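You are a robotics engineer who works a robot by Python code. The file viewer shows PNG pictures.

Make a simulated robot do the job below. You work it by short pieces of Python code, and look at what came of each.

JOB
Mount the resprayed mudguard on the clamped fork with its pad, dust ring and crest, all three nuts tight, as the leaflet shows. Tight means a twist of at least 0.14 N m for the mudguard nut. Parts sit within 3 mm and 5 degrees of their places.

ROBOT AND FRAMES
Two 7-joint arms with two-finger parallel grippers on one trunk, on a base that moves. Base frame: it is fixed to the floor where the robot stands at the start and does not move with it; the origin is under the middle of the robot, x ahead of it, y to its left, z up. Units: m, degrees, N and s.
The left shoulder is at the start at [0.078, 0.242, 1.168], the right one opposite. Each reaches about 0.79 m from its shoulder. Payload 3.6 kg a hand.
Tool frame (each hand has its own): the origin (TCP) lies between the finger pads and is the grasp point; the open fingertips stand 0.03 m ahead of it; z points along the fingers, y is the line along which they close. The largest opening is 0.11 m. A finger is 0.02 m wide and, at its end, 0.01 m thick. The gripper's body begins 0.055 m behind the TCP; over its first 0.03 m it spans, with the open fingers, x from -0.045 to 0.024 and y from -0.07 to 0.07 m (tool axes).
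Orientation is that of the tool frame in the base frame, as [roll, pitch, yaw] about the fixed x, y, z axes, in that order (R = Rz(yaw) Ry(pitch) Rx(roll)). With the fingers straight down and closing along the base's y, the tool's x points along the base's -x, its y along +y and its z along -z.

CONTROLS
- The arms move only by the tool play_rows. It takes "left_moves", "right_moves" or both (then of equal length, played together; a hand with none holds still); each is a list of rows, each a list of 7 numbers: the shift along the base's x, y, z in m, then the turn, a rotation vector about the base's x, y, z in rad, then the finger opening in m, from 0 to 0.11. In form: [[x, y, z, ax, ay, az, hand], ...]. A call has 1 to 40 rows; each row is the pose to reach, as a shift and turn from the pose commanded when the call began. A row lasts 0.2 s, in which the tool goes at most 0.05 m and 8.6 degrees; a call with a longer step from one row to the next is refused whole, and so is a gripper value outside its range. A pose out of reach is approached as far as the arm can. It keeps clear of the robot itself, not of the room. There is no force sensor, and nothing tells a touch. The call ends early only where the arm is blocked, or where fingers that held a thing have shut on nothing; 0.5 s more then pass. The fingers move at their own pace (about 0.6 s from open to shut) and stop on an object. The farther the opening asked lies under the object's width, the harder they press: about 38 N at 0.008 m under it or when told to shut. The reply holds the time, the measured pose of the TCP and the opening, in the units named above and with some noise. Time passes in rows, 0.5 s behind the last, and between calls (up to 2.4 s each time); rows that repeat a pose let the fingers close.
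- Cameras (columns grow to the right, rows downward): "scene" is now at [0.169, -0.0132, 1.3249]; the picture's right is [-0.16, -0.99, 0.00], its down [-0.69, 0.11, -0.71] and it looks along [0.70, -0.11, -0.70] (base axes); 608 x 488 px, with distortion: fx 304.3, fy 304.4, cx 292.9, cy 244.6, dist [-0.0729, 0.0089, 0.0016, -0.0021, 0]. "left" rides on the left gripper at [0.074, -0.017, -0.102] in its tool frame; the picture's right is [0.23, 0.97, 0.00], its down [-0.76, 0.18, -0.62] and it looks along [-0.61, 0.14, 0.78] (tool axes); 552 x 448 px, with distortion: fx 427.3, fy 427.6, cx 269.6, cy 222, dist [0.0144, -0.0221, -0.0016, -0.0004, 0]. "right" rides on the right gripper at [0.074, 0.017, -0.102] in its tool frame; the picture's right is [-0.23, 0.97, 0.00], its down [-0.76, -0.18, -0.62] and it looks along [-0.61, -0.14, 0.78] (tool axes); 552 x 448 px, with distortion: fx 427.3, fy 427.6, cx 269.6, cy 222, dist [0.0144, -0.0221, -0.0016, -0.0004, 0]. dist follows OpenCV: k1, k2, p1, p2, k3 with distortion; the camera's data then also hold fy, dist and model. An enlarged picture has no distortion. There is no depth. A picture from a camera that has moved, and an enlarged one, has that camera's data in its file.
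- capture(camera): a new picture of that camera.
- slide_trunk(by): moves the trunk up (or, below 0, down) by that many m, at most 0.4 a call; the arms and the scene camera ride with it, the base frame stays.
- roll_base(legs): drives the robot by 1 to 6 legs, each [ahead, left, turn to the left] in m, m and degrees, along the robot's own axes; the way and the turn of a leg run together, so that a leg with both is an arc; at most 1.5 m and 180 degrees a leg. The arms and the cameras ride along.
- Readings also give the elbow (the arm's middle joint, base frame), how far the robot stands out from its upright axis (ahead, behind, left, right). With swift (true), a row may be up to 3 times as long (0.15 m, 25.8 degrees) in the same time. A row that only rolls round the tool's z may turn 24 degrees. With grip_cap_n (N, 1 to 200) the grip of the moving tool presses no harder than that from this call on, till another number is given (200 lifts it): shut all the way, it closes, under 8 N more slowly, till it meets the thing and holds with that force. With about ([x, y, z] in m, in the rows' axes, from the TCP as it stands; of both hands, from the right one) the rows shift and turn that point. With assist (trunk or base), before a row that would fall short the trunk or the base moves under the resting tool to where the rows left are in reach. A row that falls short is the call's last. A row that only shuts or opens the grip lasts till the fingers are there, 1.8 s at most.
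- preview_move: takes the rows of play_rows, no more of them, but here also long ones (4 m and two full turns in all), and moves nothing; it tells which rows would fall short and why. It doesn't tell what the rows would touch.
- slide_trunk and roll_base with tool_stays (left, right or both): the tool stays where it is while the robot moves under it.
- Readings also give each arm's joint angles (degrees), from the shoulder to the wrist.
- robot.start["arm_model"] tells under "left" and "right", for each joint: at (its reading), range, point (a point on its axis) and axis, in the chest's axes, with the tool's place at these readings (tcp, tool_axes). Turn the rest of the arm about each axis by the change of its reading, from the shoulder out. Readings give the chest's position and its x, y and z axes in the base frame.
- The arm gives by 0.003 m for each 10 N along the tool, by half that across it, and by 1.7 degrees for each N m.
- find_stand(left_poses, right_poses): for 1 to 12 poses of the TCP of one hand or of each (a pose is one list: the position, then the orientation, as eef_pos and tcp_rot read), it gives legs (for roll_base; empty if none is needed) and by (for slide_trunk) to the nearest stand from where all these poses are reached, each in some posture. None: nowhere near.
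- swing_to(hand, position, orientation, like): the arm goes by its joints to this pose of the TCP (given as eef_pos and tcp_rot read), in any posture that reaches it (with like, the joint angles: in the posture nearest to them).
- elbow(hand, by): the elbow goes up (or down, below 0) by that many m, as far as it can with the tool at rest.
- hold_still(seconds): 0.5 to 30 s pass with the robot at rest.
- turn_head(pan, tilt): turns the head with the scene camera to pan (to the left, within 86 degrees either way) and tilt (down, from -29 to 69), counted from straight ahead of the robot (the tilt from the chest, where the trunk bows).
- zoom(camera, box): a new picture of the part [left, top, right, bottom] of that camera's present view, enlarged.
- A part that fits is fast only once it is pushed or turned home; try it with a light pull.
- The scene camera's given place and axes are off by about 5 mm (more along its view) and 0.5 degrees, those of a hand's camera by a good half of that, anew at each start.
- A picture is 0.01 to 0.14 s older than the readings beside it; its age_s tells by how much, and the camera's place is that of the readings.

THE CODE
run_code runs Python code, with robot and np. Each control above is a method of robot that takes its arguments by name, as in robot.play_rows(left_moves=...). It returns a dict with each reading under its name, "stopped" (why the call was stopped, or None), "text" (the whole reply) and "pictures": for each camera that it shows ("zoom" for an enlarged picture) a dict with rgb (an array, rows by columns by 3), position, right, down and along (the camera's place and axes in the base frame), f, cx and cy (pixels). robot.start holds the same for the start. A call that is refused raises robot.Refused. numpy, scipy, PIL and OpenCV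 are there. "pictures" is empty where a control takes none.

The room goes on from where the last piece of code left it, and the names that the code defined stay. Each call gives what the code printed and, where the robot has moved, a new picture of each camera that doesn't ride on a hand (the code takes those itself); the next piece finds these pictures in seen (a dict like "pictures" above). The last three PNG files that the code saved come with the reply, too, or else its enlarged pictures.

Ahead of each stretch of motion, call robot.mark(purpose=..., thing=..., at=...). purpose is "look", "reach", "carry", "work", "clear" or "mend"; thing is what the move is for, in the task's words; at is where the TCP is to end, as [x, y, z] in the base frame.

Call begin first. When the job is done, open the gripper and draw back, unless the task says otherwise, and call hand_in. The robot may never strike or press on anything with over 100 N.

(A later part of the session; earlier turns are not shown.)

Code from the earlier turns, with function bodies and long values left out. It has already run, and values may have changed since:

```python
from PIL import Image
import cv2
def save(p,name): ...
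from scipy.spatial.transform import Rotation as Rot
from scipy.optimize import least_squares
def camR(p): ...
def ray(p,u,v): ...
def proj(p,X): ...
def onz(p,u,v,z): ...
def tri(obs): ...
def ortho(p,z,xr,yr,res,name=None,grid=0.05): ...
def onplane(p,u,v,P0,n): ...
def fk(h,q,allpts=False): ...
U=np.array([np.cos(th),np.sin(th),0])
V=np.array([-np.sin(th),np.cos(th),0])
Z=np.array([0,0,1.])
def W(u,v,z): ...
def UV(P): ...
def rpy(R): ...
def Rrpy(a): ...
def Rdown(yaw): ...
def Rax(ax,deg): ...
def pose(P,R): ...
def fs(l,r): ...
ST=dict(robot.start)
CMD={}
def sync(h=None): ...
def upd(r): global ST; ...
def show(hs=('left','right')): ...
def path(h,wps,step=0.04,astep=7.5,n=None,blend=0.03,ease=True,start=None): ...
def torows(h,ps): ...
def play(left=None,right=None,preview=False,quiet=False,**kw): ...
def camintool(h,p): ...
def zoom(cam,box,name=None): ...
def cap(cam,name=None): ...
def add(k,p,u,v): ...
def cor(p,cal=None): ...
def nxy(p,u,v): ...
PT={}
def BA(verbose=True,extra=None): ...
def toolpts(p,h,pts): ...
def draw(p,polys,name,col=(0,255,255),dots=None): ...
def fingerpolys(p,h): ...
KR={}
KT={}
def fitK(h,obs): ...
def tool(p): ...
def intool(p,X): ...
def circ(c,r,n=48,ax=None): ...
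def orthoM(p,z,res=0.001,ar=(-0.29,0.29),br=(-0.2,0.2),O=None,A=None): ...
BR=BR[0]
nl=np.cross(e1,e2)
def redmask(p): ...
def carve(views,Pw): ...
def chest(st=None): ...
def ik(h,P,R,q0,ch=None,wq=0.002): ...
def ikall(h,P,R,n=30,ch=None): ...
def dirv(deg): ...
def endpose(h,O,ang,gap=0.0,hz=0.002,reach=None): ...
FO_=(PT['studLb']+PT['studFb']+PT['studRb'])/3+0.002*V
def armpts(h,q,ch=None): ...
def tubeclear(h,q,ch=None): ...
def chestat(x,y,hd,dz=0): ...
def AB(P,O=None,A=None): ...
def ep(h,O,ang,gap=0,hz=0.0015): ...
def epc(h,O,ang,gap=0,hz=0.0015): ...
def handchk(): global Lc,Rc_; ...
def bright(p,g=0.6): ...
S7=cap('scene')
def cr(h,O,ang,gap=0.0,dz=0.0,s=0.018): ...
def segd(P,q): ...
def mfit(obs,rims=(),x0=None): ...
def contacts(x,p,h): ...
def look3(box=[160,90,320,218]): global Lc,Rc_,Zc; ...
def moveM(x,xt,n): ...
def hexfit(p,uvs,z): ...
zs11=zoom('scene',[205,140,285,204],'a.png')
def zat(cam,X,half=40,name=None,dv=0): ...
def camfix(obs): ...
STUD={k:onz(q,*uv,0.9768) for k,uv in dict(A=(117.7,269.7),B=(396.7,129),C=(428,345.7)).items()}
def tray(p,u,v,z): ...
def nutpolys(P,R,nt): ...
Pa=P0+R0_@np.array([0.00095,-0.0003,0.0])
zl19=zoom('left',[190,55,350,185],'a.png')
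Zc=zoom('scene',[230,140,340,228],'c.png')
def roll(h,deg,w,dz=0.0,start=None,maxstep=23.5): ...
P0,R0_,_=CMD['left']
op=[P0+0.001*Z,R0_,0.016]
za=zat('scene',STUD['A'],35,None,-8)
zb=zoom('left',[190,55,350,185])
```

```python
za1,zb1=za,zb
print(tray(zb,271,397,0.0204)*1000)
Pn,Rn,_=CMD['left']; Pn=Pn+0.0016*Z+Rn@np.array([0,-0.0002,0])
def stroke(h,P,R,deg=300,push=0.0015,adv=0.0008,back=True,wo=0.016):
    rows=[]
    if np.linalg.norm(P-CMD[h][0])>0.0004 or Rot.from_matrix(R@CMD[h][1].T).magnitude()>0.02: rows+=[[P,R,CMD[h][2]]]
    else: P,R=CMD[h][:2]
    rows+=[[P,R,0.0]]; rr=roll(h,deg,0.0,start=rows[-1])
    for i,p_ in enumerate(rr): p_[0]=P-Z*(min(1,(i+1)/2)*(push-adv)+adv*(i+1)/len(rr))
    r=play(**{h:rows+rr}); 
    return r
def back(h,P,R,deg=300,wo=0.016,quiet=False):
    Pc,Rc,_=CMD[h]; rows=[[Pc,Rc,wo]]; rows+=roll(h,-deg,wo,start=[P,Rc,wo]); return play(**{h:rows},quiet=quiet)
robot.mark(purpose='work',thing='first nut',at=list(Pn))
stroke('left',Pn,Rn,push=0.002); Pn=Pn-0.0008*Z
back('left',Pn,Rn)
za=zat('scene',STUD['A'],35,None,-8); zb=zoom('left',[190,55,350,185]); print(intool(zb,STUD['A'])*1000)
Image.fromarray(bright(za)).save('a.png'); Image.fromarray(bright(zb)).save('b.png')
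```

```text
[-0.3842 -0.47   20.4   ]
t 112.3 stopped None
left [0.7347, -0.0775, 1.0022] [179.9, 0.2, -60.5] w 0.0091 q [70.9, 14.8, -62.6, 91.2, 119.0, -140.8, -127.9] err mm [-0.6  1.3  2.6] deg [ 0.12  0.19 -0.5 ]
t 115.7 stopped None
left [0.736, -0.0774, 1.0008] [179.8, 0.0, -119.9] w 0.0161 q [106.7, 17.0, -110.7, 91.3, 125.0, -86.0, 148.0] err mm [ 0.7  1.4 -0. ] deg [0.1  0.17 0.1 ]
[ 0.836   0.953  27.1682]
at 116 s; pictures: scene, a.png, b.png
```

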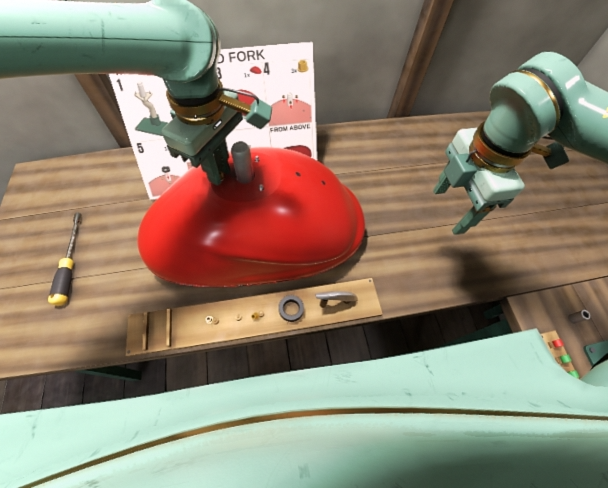

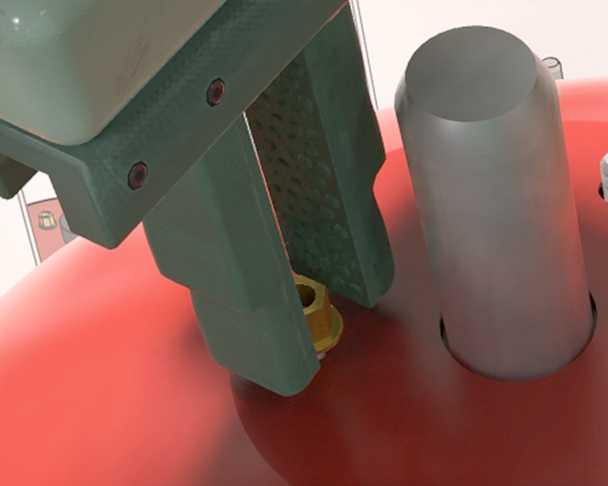

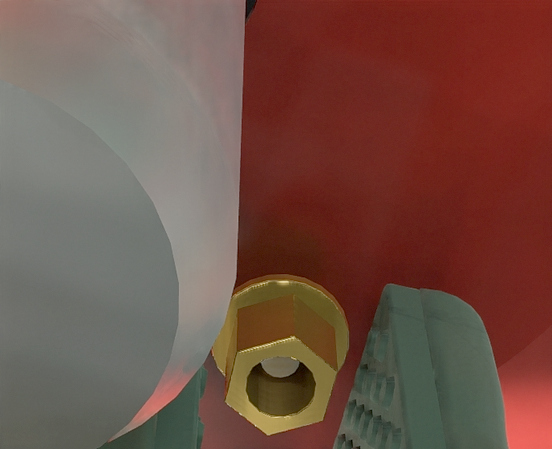

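```python
from scipy.ndimage import map_coordinates, gaussian_filter
from scipy.optimize import minimize
def tproj(p,X):
    h=p['cam']; c=(np.array(X)-KT[h])@KR[h]; return c[...,:2]/c[...,2:]*p['f']+[p['cx'],p['cy']]
def nutfit(p,z=0.022,c0=(0,0),rng=0.003,name=None):
    im=bright(p).astype(float); g=[(gaussian_filter(im[...,k],1.5,order=(0,1)),gaussian_filter(im[...,k],1.5,order=(1,0))) for k in (0,1)]
    a6=np.radians(np.arange(7)*60); C=0.00575*np.stack([np.cos(a6),np.sin(a6)],1); f=np.linspace(.1,.9,7)
    E=np.concatenate([C[i]+np.outer(f,C[i+1]-C[i]) for i in range(6)]); T=np.repeat(np.diff(C,axis=0),7,0)
    ac=np.linspace(0,2*np.pi,30,endpoint=False); E=np.r_[E,0.0034*np.stack([np.cos(ac),np.sin(ac)],1)]; T=np.r_[T,0.003*np.stack([-np.sin(ac),np.cos(ac)],1)]
    def tp(x,E):
        c,s=np.cos(np.radians(x[2])),np.sin(np.radians(x[2])); Q=E@np.array([[c,s],[-s,c]])+np.array(x[:2])/1000; return tproj(p,np.c_[Q,np.full(len(Q),z)])
    def sc(x):
        uv=tp(x,E); t=tp(x,E+0.01*T)-uv; t/=np.linalg.norm(t,axis=1)[:,None]; s=0
        for gx,gy in g: s=s+np.abs(-map_coordinates(gx,uv.T[::-1],order=1)*t[:,1]+map_coordinates(gy,uv.T[::-1],order=1)*t[:,0])
        return -np.mean(np.sqrt(s))
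    gr=np.arange(-rng,rng+1e-9,0.0003)*1000
    cand=sorted(((sc([c0[0]*1000+a,c0[1]*1000+b,t]),c0[0]*1000+a,c0[1]*1000+b,t) for a in gr for b in gr for t in range(-30,30,10)))[:6]
    b=min((minimize(sc,c[1:],method='Nelder-Mead',options=dict(initial_simplex=np.array(c[1:])+np.r_[np.zeros((1,3)),np.diag([.15,.15,4])])) for c in cand),key=lambda s:s.fun); x=b.x; x[2]=(x[2]+30)%60-30
    if name:
        o=bright(p).copy()
        for uv in tp(x,E): cv2.circle(o,tuple(int(round(v)) for v in uv),1,(0,255,255),-1)
        Image.fromarray(o).save(name)
    print('nut xy mm, angle',x.round(2),'score',round(-b.fun,2)); return x
nutfit(zl19,name='a.png'); nutfit(zb1,name='b.png'); nf=nutfit(zb,name='c.png')
```

```text
nut xy mm, angle [-0.3  -0.11  0.1 ] score 4.27
nut xy mm, angle [-1.15 -0.27 -3.48] score 5.51
nut xy mm, angle [ 0.01  0.36 -0.19] score 5.37
at 116 s; pictures: a.png, b.png, c.png
```

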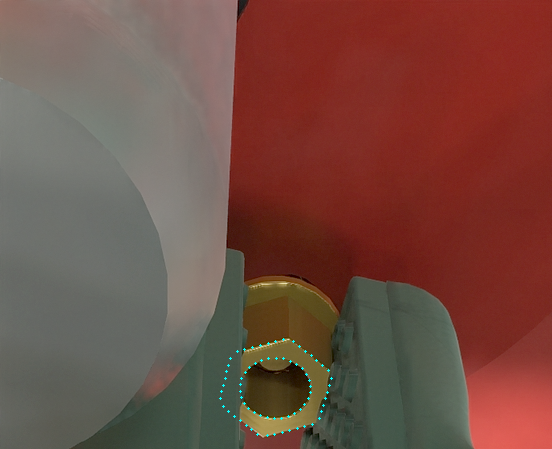

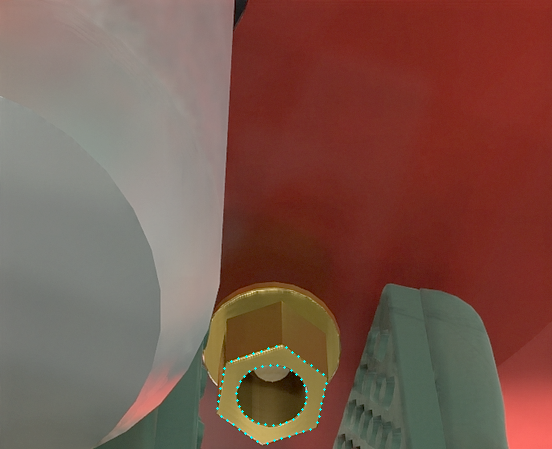

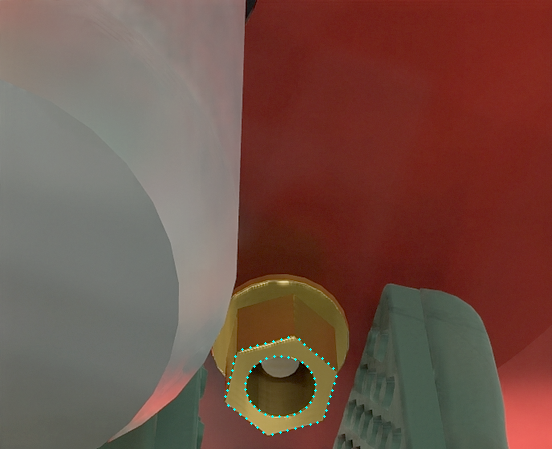

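```python
NB=[210,120,330,217]
def cycle(h,deg=300,adv=0.00083):
    global Pn,Rn,zb,nf
    stroke(h,Pn,Rn,deg,push=0.0012,adv=adv); wend=ST[h+'_width']; Pn=Pn-adv*Z
    back(h,Pn,Rn,deg,quiet=True); zb=zoom(h,NB); nf=nutfit(zb); return wend
robot.mark(purpose='work',thing='first nut',at=list(Pn))
for i in range(2):
    w=cycle('left'); Image.fromarray(bright(zb)).save('ab'[i]+'.png')
    if abs(nf[2])>10 or w>0.0098 or np.hypot(*nf[:2])>1.5: break
za=zat('scene',STUD['A'],35,None,-8); Image.fromarray(bright(za)).save('c.png')
```

```text
t 119.3 stopped None
left [0.7347, -0.0771, 1.0005] [179.8, 0.2, -60.2] w 0.0091 q [71.5, 15.2, -63.5, 91.1, 118.5, -139.1, -128.6] err mm [-0.6  1.7  0.9] deg [ 0.07  0.27 -0.2 ]
nut xy mm, angle [-0.02  0.54 -0.65] score 5.15
t 126.5 stopped None
left [0.7352, -0.0779, 1.0015] [179.9, 0.3, -60.0] w 0.0091 q [70.9, 14.7, -62.8, 90.9, 118.6, -140.3, -128.1] err mm [-0.1  0.9  2.7] deg [0.21 0.24 0.  ]
nut xy mm, angle [ 0.04  0.1  -0.48] score 5.12
at 130 s; pictures: scene, a.png, b.png, c.png
```

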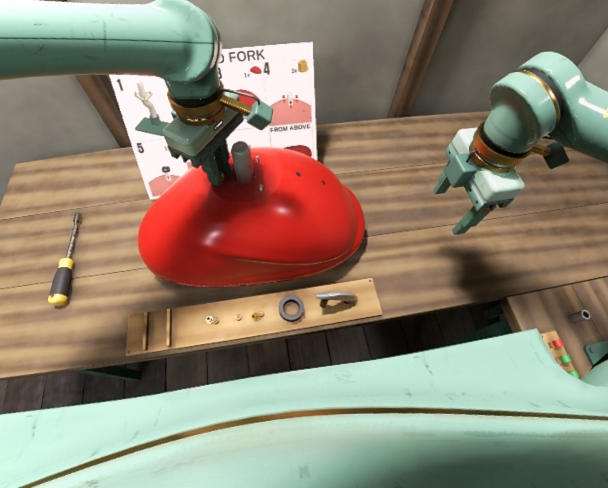

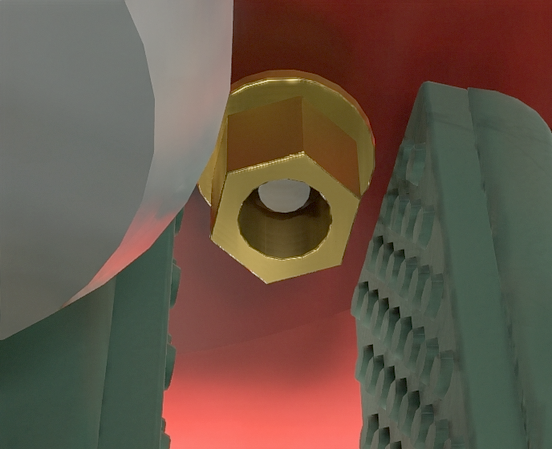

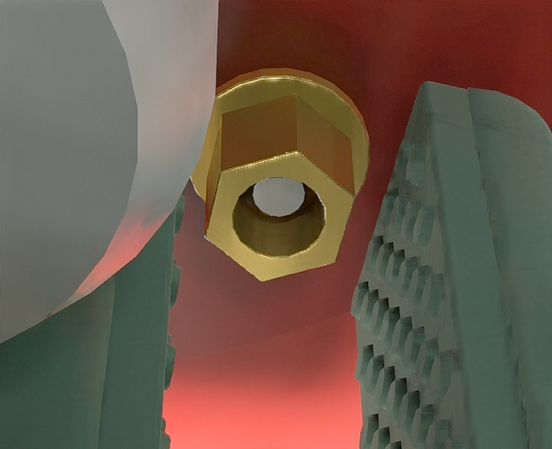

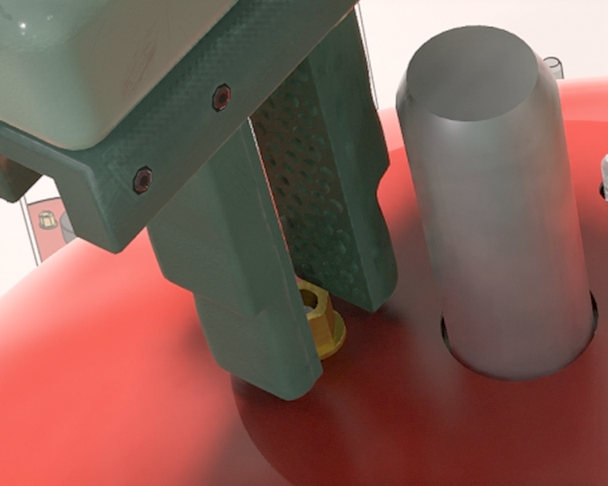

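```python
robot.mark(purpose='work',thing='first nut',at=list(Pn))
for i in range(2):
    w=cycle('left'); Image.fromarray(bright(zb)).save('ab'[i]+'.png')
    if abs(nf[2])>6 or w>0.0096 or np.hypot(*nf[:2])>1.5: break
za=zat('scene',STUD['A'],35,None,-8); Image.fromarray(bright(za)).save('c.png')
```

```text
t 133.8 stopped None
left [0.7339, -0.0774, 0.9996] [179.9, 0.0, -60.3] w 0.0092 q [71.7, 15.4, -63.9, 91.3, 118.2, -138.3, -129.0] err mm [-1.4  1.4  1.7] deg [-0.05  0.09 -0.3 ]
nut xy mm, angle [-0.51 -0.06  0.55] score 5.55
t 141.0 stopped None
left [0.7347, -0.0792, 0.997] [179.9, 0.2, -60.0] w 0.0088 q [71.2, 15.1, -63.4, 91.2, 118.1, -139.1, -128.5] err mm [-0.6 -0.4 -0.1] deg [0.12 0.19 0.  ]
nut xy mm, angle [ 0.41 -0.01 -0.94] score 5.25
at 145 s; pictures: scene, a.png, b.png, c.png
```

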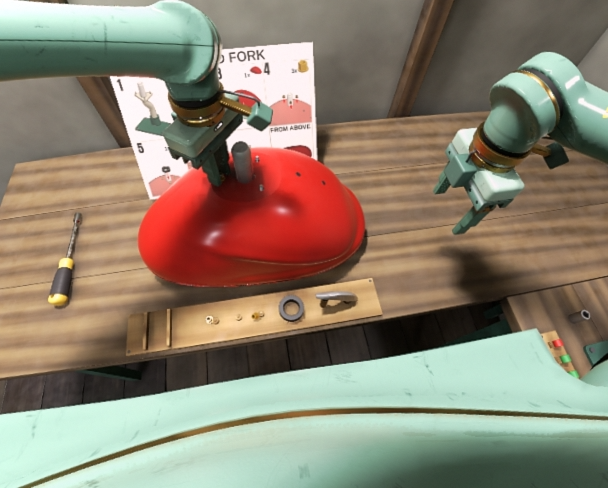

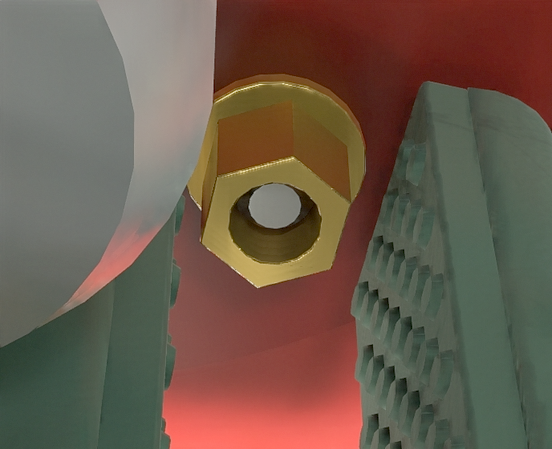

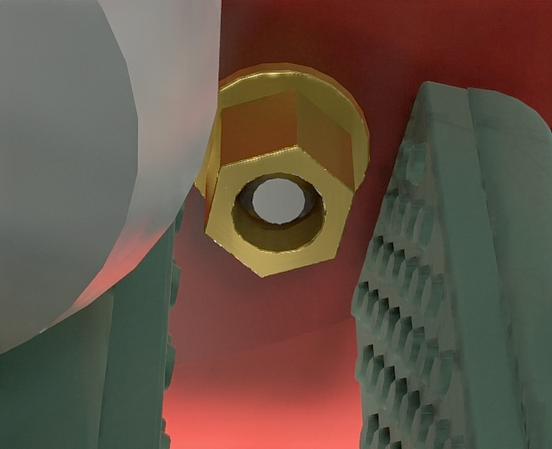

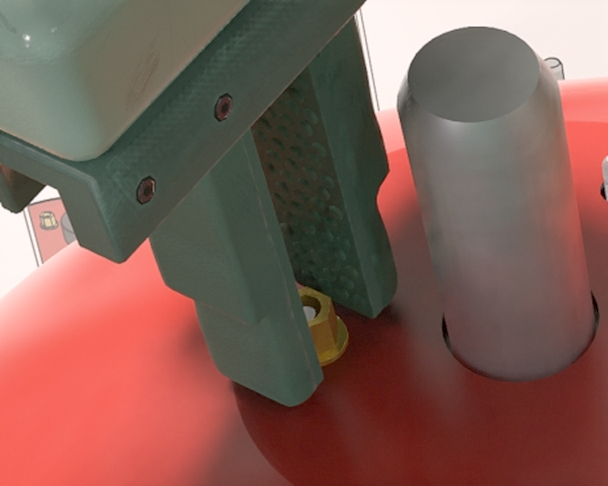

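```python
def tstep(h,deg,close=False,name=None,maxstep=20):
    P,R,_=CMD[h]; rows=[[P,R,0.0]] if close else []
    play(**{h:rows+roll(h,deg,0.0,dz=-0.001*deg/360,maxstep=maxstep)},quiet=True)
    z=zoom(h,NB); x=nutfit(z,rng=0.0012,name=name)
    lag=Rot.from_matrix(tool(z)[1]@CMD[h][1].T).as_rotvec(degrees=True)[2]; lag2=Rot.from_matrix(Rrpy(ST[h+'_tcp_rot'])@CMD[h][1].T).as_rotvec(degrees=True)[2]
    print('   width',ST[h+'_width'],'hand lag',round(lag,2),round(lag2,2),'q7',ST[h+'_joint angles'][6],ST['stopped']); return x,ST[h+'_width']
robot.mark(purpose='work',thing='first nut',at=list(Pn))
tot=0
for i,dg in enumerate((80,60,40,40,40,40)):
    x,w=tstep('left',dg,i==0,'a.png'); tot+=dg
    if abs(x[2])>3 or w>0.0096 or ST['stopped']: break
print(tot)
```

```text
nut xy mm, angle [ 1.06 -0.23 -5.33] score 3.56
   width 0.0092 hand lag 0.25 0.2 q7 74.4 None
80
at 146 s; pictures: scene, a.png
```

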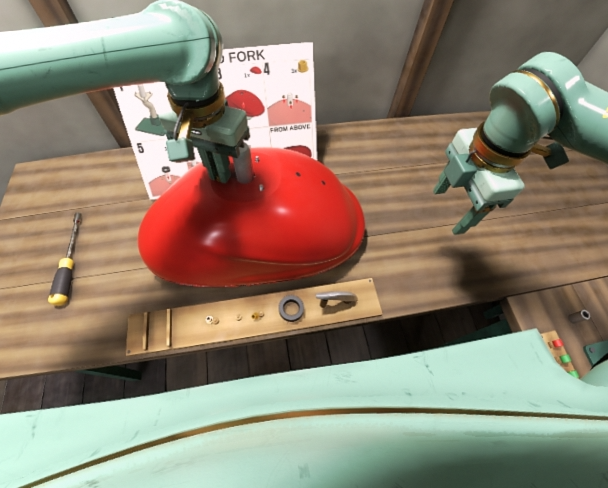

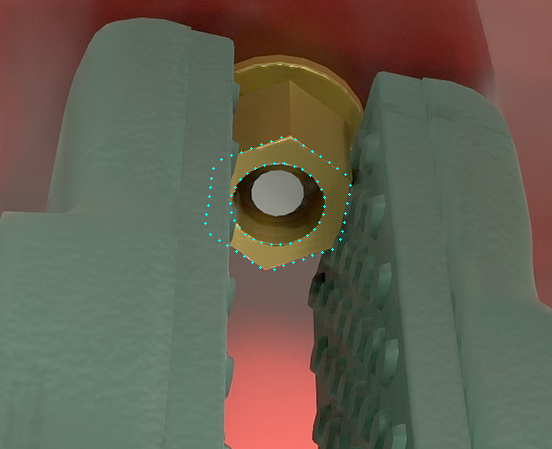

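```python
for i,dg in enumerate((20,30,30,40,40,40)):
    x,w=tstep('left',dg,False,'a.png'); tot+=dg
    if abs(x[2])>10 or w>0.0097 or ST['stopped']: break
print(tot)
```

```text
nut xy mm, angle [  0.6   -0.23 -23.66] score 3.74
   width 0.0101 hand lag -0.16 -0.1 q7 55.4 None
100
at 147 s; pictures: scene, a.png
```

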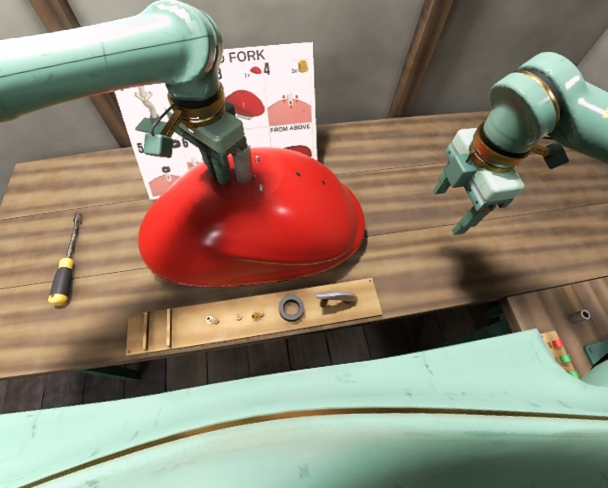

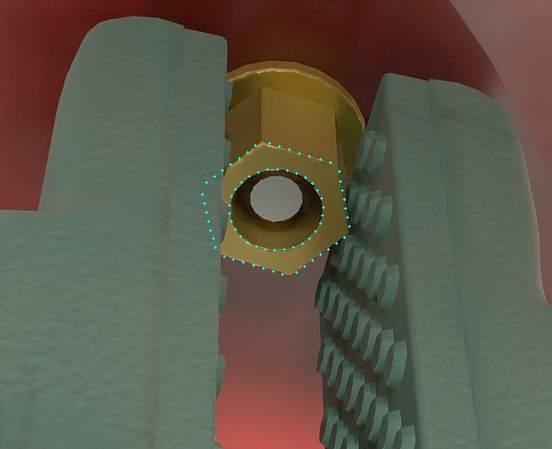

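```python
La=cap('left','a.png'); Sa=zoom('scene',[150,80,280,184],'b.png'); print(ST['left_joint angles'])
```

```text
[94.3, 19.4, -94.6, 91.1, 119.8, -102.2, 55.4]
at 147 s; pictures: a.png, b.png
```

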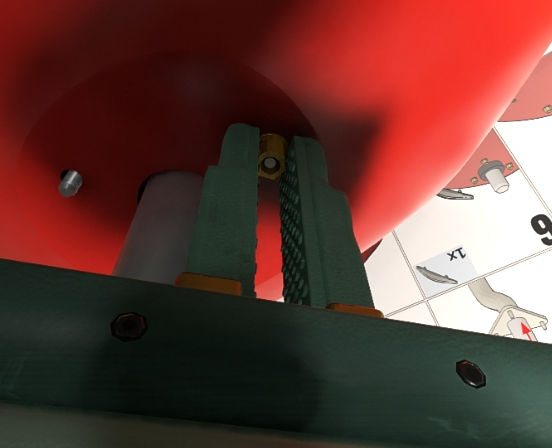

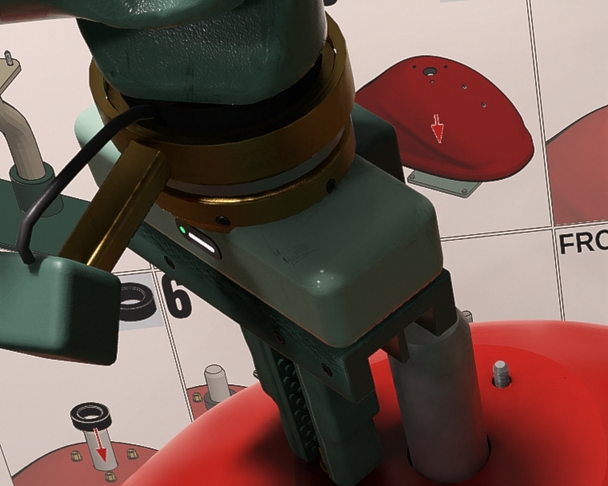

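```python
def snap(h,boxes): return [zoom(h,b) for b in boxes]
def scenept(p,u,v):
    q=cor(p); X=onz(q,u,v,0.975)
    if np.linalg.norm((X-FO_)[:2])<0.06: return X
    return onplane(q,u,v,BR,nl)
def dpose(A,B,masks):
    Xs=[];obs=[]
    for a,b,m in zip(A,B,masks):
        ga,gb=[cv2.GaussianBlur(cv2.cvtColor(bright(p),cv2.COLOR_RGB2GRAY),(0,0),1.2) for p in(a,b)]
        mk=np.zeros_like(ga); mk[m[1]:m[3],m[0]:m[2]]=255
        pts=cv2.goodFeaturesToTrack(ga,15,0.1,12,mask=mk,blockSize=9)
        nx,ok,er=cv2.calcOpticalFlowPyrLK(ga,gb,pts,None,winSize=(31,31),maxLevel=3)
        fl=(nx-pts)[:,0]; good=(ok[:,0]>0)&(np.linalg.norm(fl-np.median(fl,0),axis=1)<3+0.3*np.linalg.norm(np.median(fl,0)))
        for p0,p1 in zip(pts[good,0],nx[good,0]): Xs.append(intool(a,scenept(a,*p0))); obs.append((b,p1))
    def res(x):
        R=Rot.from_rotvec(x[3:],degrees=True).as_matrix()
        return np.r_[np.concatenate([tproj(b,(X-x[:3]/1000)@R)-uv for X,(b,uv) in zip(Xs,obs)]),x[:3]/5]
    s=least_squares(res,np.zeros(6),loss='soft_l1',f_scale=0.3); sd=np.sqrt(np.diag(np.linalg.inv(s.jac.T@s.jac)))*0.5
    print('tool shift mm',s.x[:3].round(2),'turn deg',s.x[3:].round(3),'sd',sd.round(2),'n',len(Xs),'rms',np.sqrt(np.mean(s.fun**2)).round(2)); return s.x
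BX=[[400,150,552,320],[20,145,120,226],NB]; MK=[[60,20,530,420],[200,130,350,300],[235,160,325,270]]
s0=snap('left',BX)
robot.mark(purpose='work',thing='first nut',at=list(Pn))
P,R,_=CMD['left']; play(left=[[P,R,0.016]],quiet=True); s1=snap('left',BX); dpose(s1,s0,MK)
R=R@Rax(Z,-16); play(left=[[P,R,0.016]],quiet=True); s2=snap('left',BX); nutfit(s2[2],rng=0.0015)
play(left=[[P,R,0.0]]); s3=snap('left',BX); dpose(s2,s3,MK); nutfit(s3[2],rng=0.0015)
R=R@Rax(Z,6); play(left=[[P,R,0.0]]); s4=snap('left',BX); nutfit(s4[2],rng=0.0015,name='a.png')
play(left=[[P,R,0.016]]); s5=snap('left',BX); dpose(s5,s4,MK); nutfit(s5[2],rng=0.0015,name='b.png')
```

```text
tool shift mm [-0.31 -0.01 -0.76] turn deg [-0.042 -0.011 -0.268] sd [0.04 0.03 0.05 0.02 0.03 0.02] n 40 rms 0.84
nut xy mm, angle [ 0.96 -0.15 -6.91] score 4.83
t 148.8 stopped None
left [0.7349, -0.0781, 0.9981] [-179.8, 0.0, 156.0] w 0.0092 q [96.2, 19.3, -97.3, 91.2, 120.4, -99.4, 70.3] err mm [-0.4  0.7  0.9] deg [-0.18  0.08 -0.  ]
tool shift mm [ 1.02 -0.    0.03] turn deg [ 0.072 -0.002 -0.184] sd [0.31 0.06 0.56 0.07 0.06 0.05] n 25 rms 1.13
nut xy mm, angle [-0.06 -0.13 -8.02] score 3.65
t 149.4 stopped None
left [0.7353, -0.0783, 0.9981] [-179.9, -0.2, 150.5] w 0.0098 q [95.6, 19.3, -96.5, 90.9, 120.3, -100.3, 65.2] err mm [-0.   0.5  0.9] deg [0.01 0.22 0.5 ]
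nut xy mm, angle [  0.37  -0.14 -13.63] score 3.97
t 150.0 stopped None
left [0.735, -0.0785, 0.9981] [180.0, 0.0, 149.7] w 0.0157 q [95.5, 19.4, -96.4, 91.2, 120.0, -100.3, 64.7] err mm [-0.3  0.3  0.9] deg [ 0.  -0.  -0.3]
tool shift mm [-0.1   0.34 -0.07] turn deg [ 0.111  0.17  -0.86 ] sd [0.04 0.02 0.06 0.02 0.04 0.03] n 31 rms 0.77
nut xy mm, angle [  0.28   0.15 -14.6 ] score 4.94
at 150 s; pictures: scene, a.png, b.png
```

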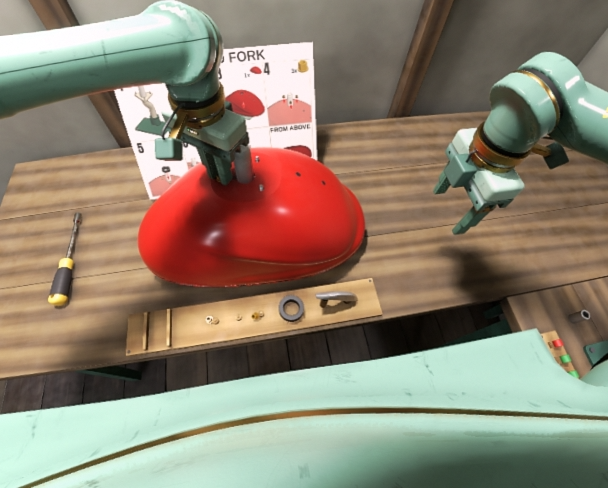

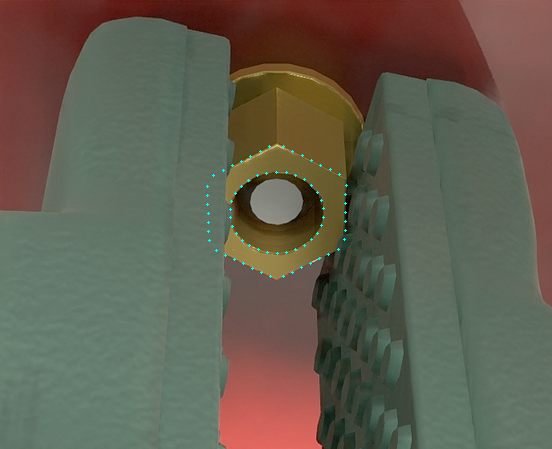

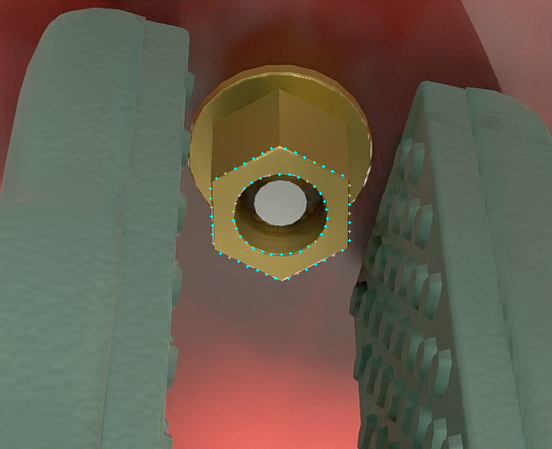

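```python
N2=np.array([0.5445,-0.0366,0.7827]); R2_=Rdown(56)
G=N2-R2_@np.array([0.0055,0,0.0218])-0.003*Z
P,R,_=CMD['left']
robot.mark(purpose='reach',thing='second nut',at=list(G))
pl=path('left',[(P+0.035*Z,),(G+0.22*Z+0.02*U,Rdown(15),0.017),(G+0.028*Z,R2_,0.017)],blend=0.02,astep=8.2)
pv=play(left=pl,preview=True)
if 'every row' in pv['text']: r=play(left=pl)
L20=cap('left','a.png'); zl20=zat('left',N2,70,None,20); nt=intool(L20,N2); print(nt*1000)
nf=nutfit(zl20,z=nt[2],c0=nt[:2],rng=0.0021,name='b.png'); zs=zoom('scene',[130,230,290,358],'c.png')
```

```text
every row is in reach
t 153.2 stopped None
left [0.547, -0.032, 0.8303] [179.6, -0.1, -124.1] w 0.0157 q [82.0, 32.1, -119.6, 122.8, 80.4, -79.9, 171.1] err mm [-0.6  0.   0.8] deg [ 0.14  0.39 -0.1 ]
[ 5.98   -1.3281 50.9815]
nut xy mm, angle [  6.85  -3.35 -19.39] score 0.97
at 153 s; pictures: scene, a.png, b.png, c.png
```

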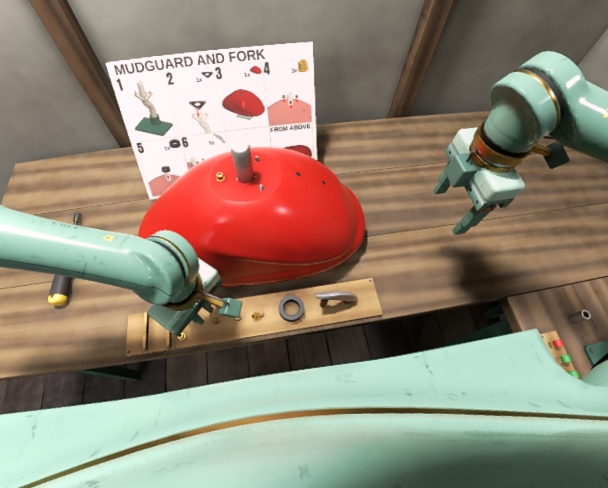

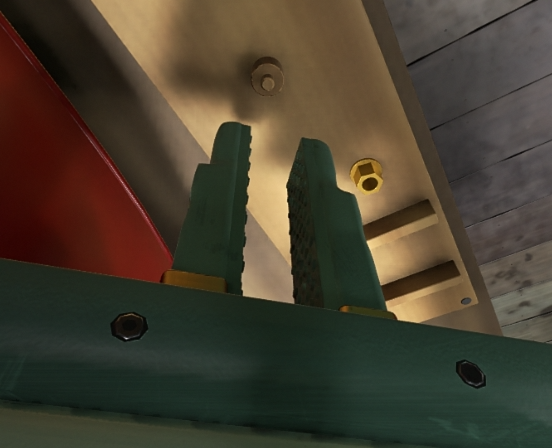

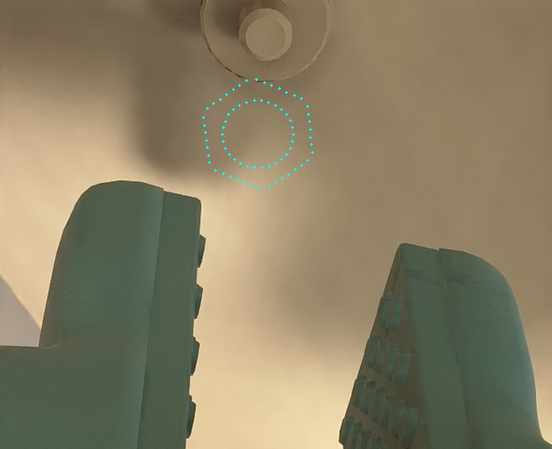

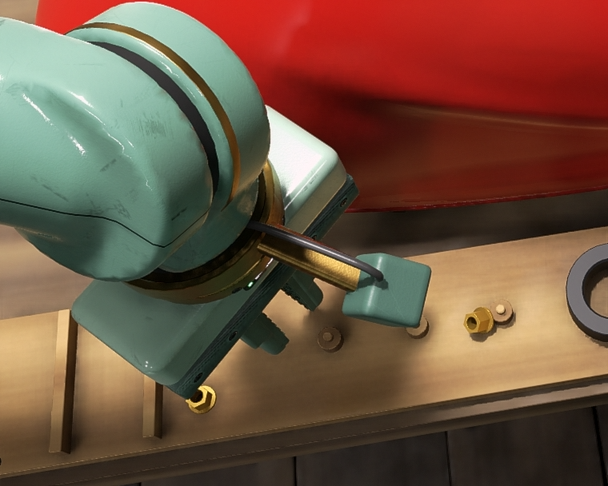

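```python
t=camfix([(L20,PT['peg1'],267.5,84),(L20,PT['screwL'],466,301)])
N2=onz(cor(L20),370,184.5,0.7827-t[2]); print(N2+t,UV(N2+t))
zl20=zat('left',N2,50); nt=intool(L20,N2); print(nt*1000)
nf=nutfit(zl20,z=nt[2],c0=nt[:2],rng=0.0012,name='b.png')
print(UV([onz(cor(S7),*uv,0.785) for uv in[(170,310),(169,346)]]))
```

```text
cam shift [ 0.7352 -0.8492 -1.1653] [ 0.8 -0.7 -0.9  0.5  0.7 -0.8 -1.2]
[0.5171 0.0074 0.7827] [ 0.5122 -0.0709  0.7827]
[-15.3223  47.1978  50.2213]
nut xy mm, angle [-13.97  47.54  23.67] score 1.93
[[ 0.561  -0.0433  0.785 ]
 [ 0.4914 -0.0421  0.785 ]]
at 153 s; pictures: b.png
```

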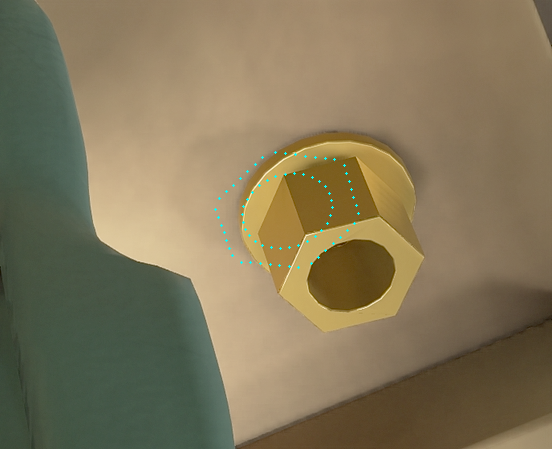

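```python
L21=cap('left','a.png')
N2=onz(cor(zl20),352,274.5,0.7827-t[2]); print(N2+t,UV(N2+t))
zl21=zat('left',N2,50); nt=intool(zl21,N2); print(nt*1000,L21['position'],L20['position'])
nf=nutfit(zl21,z=nt[2],c0=nt[:2],rng=0.0012,name='b.png'); zs=zoom('scene',[160,290,280,386],'c.png')
```

```text
[0.5126 0.0143 0.7827] [ 0.5088 -0.0634  0.7827]
[-18.4259  54.7677  50.3507] [ 0.5201 -0.1022  0.9326] [ 0.5202 -0.1023  0.9325]
nut xy mm, angle [-18.5   54.69  -0.61] score 5.3
at 153 s; pictures: a.png, b.png, c.png
```

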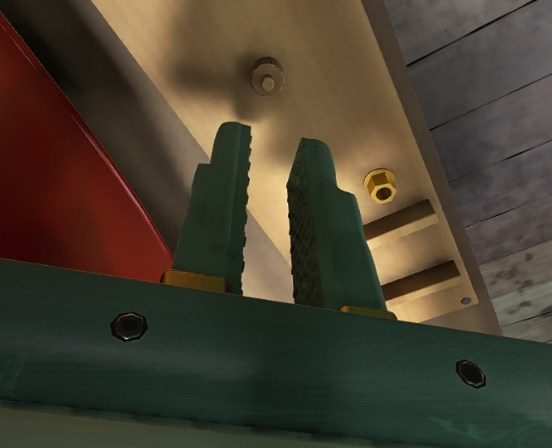

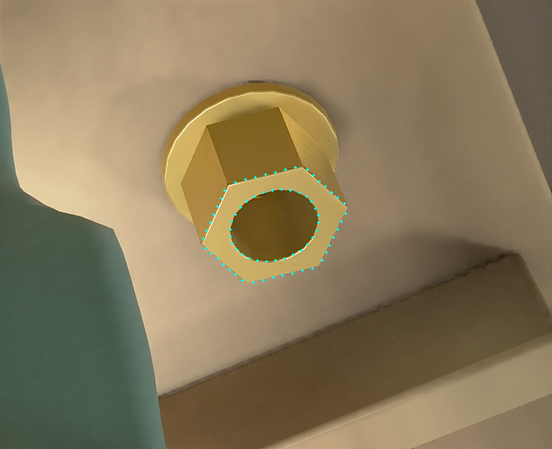

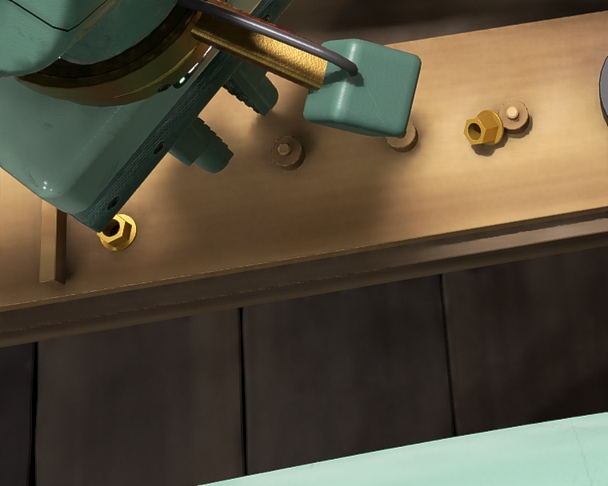

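```python
P,R,_=CMD['left']; G=P+R@np.array([-0.0185,0.0547,0.05035-0.0218]); Rg=Rdown(56.6-120)
robot.mark(purpose='reach',thing='second nut',at=list(G))
pl=path('left',[(G+0.018*Z,Rg,0.016)],astep=22)
try: r=play(left=pl)
except robot.Refused as e:
    print(e); r=play(left=pl,swift=True)
L22=cap('left','a.png'); zl22=zoom('left',[200,75,340,189]); nt=intool(zl22,N2+t); print(nt*1000)
nf=nutfit(zl22,z=0.040,c0=(0,0),rng=0.003,name='b.png')
```

```text
row 2 steps farther than a row can; nothing moved
t 155.5 stopped None
left [0.5125, 0.0148, 0.8196] [179.9, 0.1, 116.4] w 0.0157 q [82.4, 41.1, -126.6, 128.9, 70.7, -75.7, 50.5] err mm [-0.1  0.9  0.6] deg [-0.04 -0.13 -0.2 ]
[ 0.0743 -0.686  39.5731]
nut xy mm, angle [-0.67 -1.17 -0.07] score 4.36
at 155 s; pictures: scene, a.png, b.png
```

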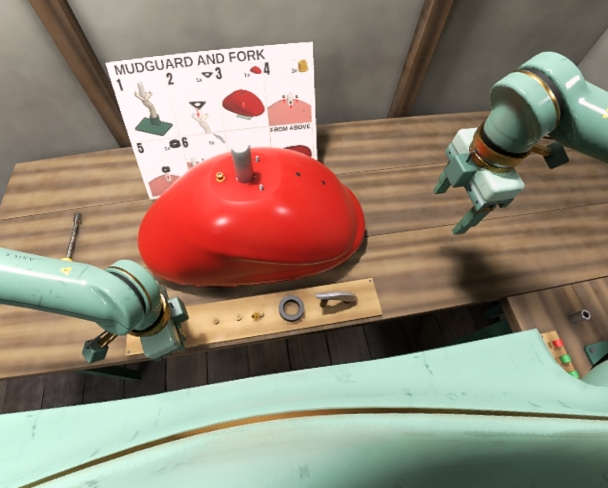

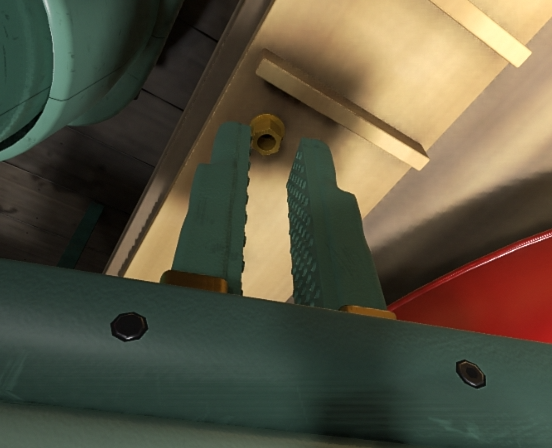

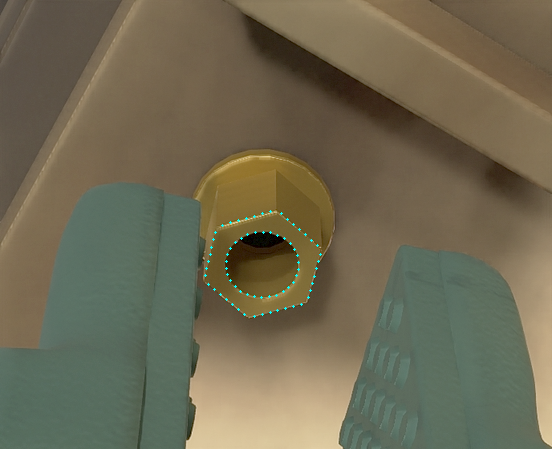

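```python
P0,Rg,_=CMD['left']; G=P0+Rg@np.array([-0.0007,-0.0011,0.018])
robot.mark(purpose='reach',thing='second nut',at=list(G))
r=play(left=path('left',[(G,Rg)],n=3)+[[G,Rg,0.0]],grip_cap_n=25)
z=zoom('left',NB); nf=nutfit(z,rng=0.0021,name='a.png')
if 0.008<ST['left_width']<0.0105:
    S=STUD['B']; robot.mark(purpose='carry',thing='second nut',at=list(S+0.025*Z))
    pl=path('left',[(G+0.04*Z,),(G+0.21*Z+0.05*U-0.03*V,Rdown(-15)),(S+0.125*Z-0.06*U+0.03*V,Rdown(35)),(S+0.115*Z,Rdown(52)),(S+0.043*Z,Rdown(55))],blend=0.015,astep=8.3)
    pv=play(left=pl,preview=True)
    if 'every row' in pv['text']: r=play(left=pl)
    zl18=zoom('left',[190,55,350,185]); Image.fromarray(bright(zl18)).save('b.png'); zs12=zat('scene',S,35,'c.png',-8); print(intool(zl18,S)*1000)
```

```text
t 156.9 stopped None
left [0.5112, 0.0139, 0.8021] [-179.9, 0.1, 116.4] w 0.0091 q [79.7, 40.1, -126.7, 126.1, 68.4, -74.3, 50.1] err mm [-0.7  1.1  1.1] deg [-0.13  0.04 -0.2 ]
nut xy mm, angle [ 0.2  -0.05  0.31] score 3.44
every row is in reach
t 161.2 stopped None
left [0.7767, -0.1372, 1.0202] [179.7, 0.2, -125.1] w 0.0091 q [113.0, 0.5, -120.0, 72.5, 139.7, -81.3, 132.4] err mm [-0.5  1.   0.4] deg [ 0.34  0.13 -0.1 ]
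[ 1.0009 -1.1336 46.9806]
at 161 s; pictures: scene, a.png, b.png, c.png
```

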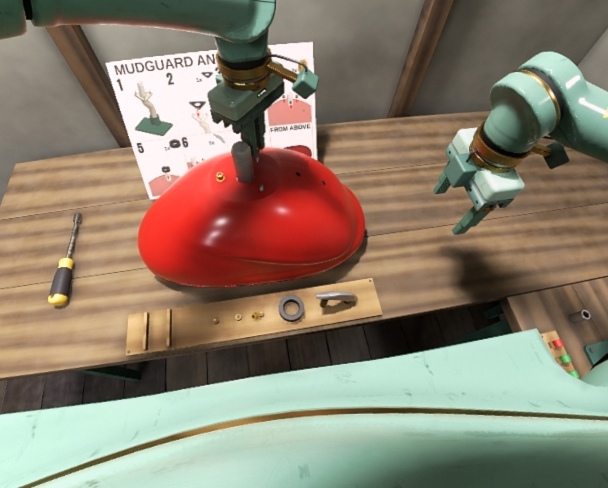

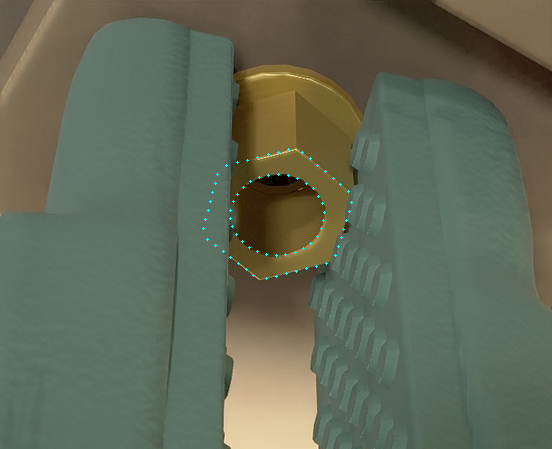

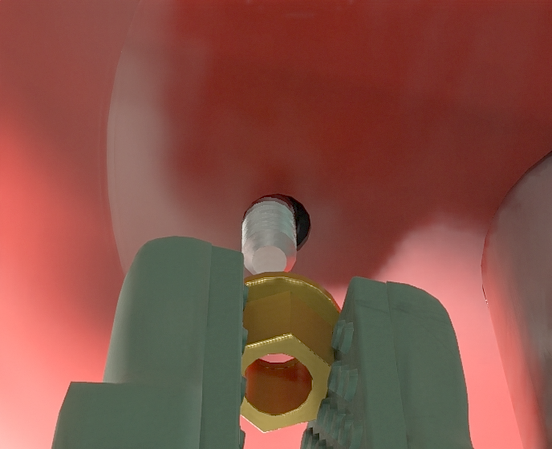

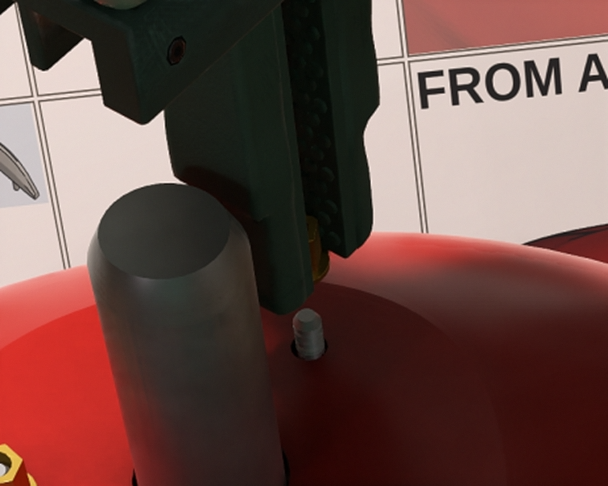

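```python
def studoff(zl,uv,zs,uvs,S,uvtip=None):
    zz=intool(zl,S)[2]; st_=tray(zl,*uv,zz); P_,R_=tool(zl); Ss=onz(cor(zs),*uvs,S[2]); Pfix=Ss-R_@st_
    tips=[Pfix+np.array([[.0095,s*.0055,0],[.0095,s*.0055,.0295],[-.0095,s*.0055,.0295],[-.0095,s*.0055,0]])@R_.T for s in(1,-1)]
    print('stud in tool',st_*1000,'tips in scene',[proj(cor(zs),t_[1])[0].round(1) for t_ in tips]); return st_
st_=studoff(zl18,(268.5,263),zs12,(307,314),S)
```

```text
stud in tool [ 0.3491 -0.8722 46.9806] tips in scene [array([316. , 290.1]), array([349.2, 257.2])]
at 161 s; pictures: none, as the robot has not moved
```

```python
WO=0.015
def cycle(h,deg=300,adv=0.00083,push=0.0012):
    global Pn,Rn,zb,nf
    stroke(h,Pn,Rn,deg,push=push,adv=adv); wend=ST[h+'_width']; Pn=Pn-adv*Z
    if ST['stopped']: raise Exception('stopped')
    back(h,Pn,Rn,deg,wo=WO,quiet=True); zb=zoom(h,NB); nf=nutfit(zb)
    if ST['stopped']: raise Exception('stopped')
    return wend
P0,Rn,_=CMD['left']; Pa=P0+Rn@np.array([0.00015,-0.0008,0.0])
robot.mark(purpose='carry',thing='second nut',at=list(Pa-0.0198*Z))
r=play(left=[[Pa-dz*Z,Rn,0.0] for dz in(0.005,0.011,0.015,0.018,0.0198)]); z=zoom('left',NB); nf=nutfit(z,rng=0.0021); zz=intool(z,S); print(zz*1000)
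if abs(nf[0]-0.2)<0.5 and zz[2]<0.031:
    robot.mark(purpose='work',thing='second nut',at=list(Pa-0.0198*Z))
    r=play(left=roll('left',300,0.0,-0.0003),grip_cap_n=200)
    Pn=Pa-0.0178*Z
    back('left',Pn,Rn,wo=WO); zb=zoom('left',NB); nf=nutfit(zb,name='a.png')
    if abs(nf[2])<8 and np.hypot(*nf[:2])<1.2:
        cycle('left',push=0.0018); Image.fromarray(bright(zb)).save('b.png')
za=zat('scene',S,35,None,-8); Image.fromarray(bright(za)).save('c.png')
```

```text
t 162.3 stopped None
left [0.7772, -0.1382, 1.0031] [179.8, 0.2, -125.1] w 0.0091 q [110.9, 0.0, -120.5, 71.8, 137.7, -79.6, 132.0] err mm [-0.6  0.5  3.1] deg [ 0.28  0.05 -0.1 ]
nut xy mm, angle [ 0.24 -0.08  0.56] score 4.12
[-0.4252 -0.5406 28.2389]
t 165.3 stopped None
left [0.7769, -0.1386, 1.0011] [180.0, 0.1, -65.0] w 0.0089 q [79.9, 3.4, -71.6, 71.9, 112.9, -125.7, -145.0] err mm [-0.9  0.1  1.4] deg [0.09 0.04 0.  ]
Traceback (most recent call last):
  File "code84", line 17, in <module>
    back('left',Pn,Rn,wo=WO); zb=zoom('left',NB); nf=nutfit(zb,name='a.png')
    ~~~~^^^^^^^^^^^^^^^^^^^^
  File "code70", line 14, in back
    Pc,Rc,_=CMD[h]; rows=[[Pc,Rc,wo]]; rows+=roll(h,-deg,wo,start=[P,Rc,wo]); return play(**{h:rows},quiet=quiet)
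                                                                                     ~~~~^^^^^^^^^^^^^^^^^^^^^^^^
  File "code16", line 53, in play
    r=upd(robot.play_rows(**a,**kw))
          ~~~~~~~~~~~~~~~^^^^^^^^^^
Refused: row 2 steps farther than a row can; nothing moved
at 165 s; pictures: scene, 319_zoom.png
```

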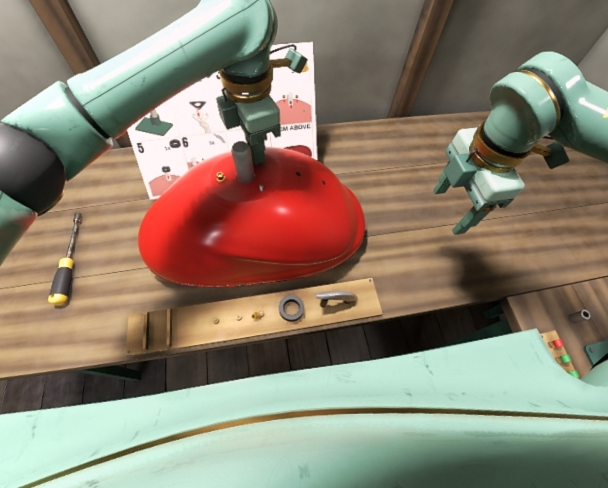

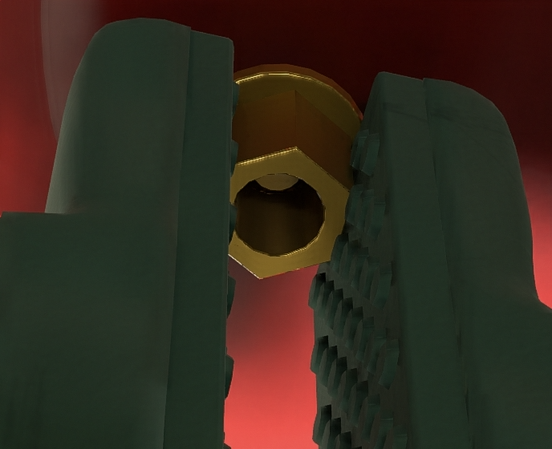

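```python
def back(h,P,R,deg=300,wo=0.015,quiet=False):
    Pc,Rc,_=CMD[h]; rows=[[P,Rc,wo]]*(2 if np.linalg.norm(P-Pc)>0.0008 else 1)
    if len(rows)==1: rows=[[Pc,Rc,wo]]
    return play(**{h:rows+roll(h,-deg,wo,start=[P,Rc,wo])},quiet=quiet)
back('left',Pn,Rn,wo=WO); zb=zoom('left',NB); nf=nutfit(zb,name='a.png')
if abs(nf[2])<8 and np.hypot(*nf[:2])<1.2:
    cycle('left',push=0.0016); Image.fromarray(bright(zb)).save('b.png')
za=zat('scene',S,35,None,-8); Image.fromarray(bright(za)).save('c.png')
```

```text
t 168.8 stopped None
left [0.7782, -0.1388, 1.0022] [179.8, 0.2, -124.7] w 0.0151 q [110.7, 0.0, -120.4, 71.5, 137.8, -79.8, 132.2] err mm [ 0.4 -0.1  0.2] deg [0.28 0.05 0.3 ]
nut xy mm, angle [ 0.98  0.83 -0.27] score 5.13
at 169 s; pictures: scene, a.png, c.png
```

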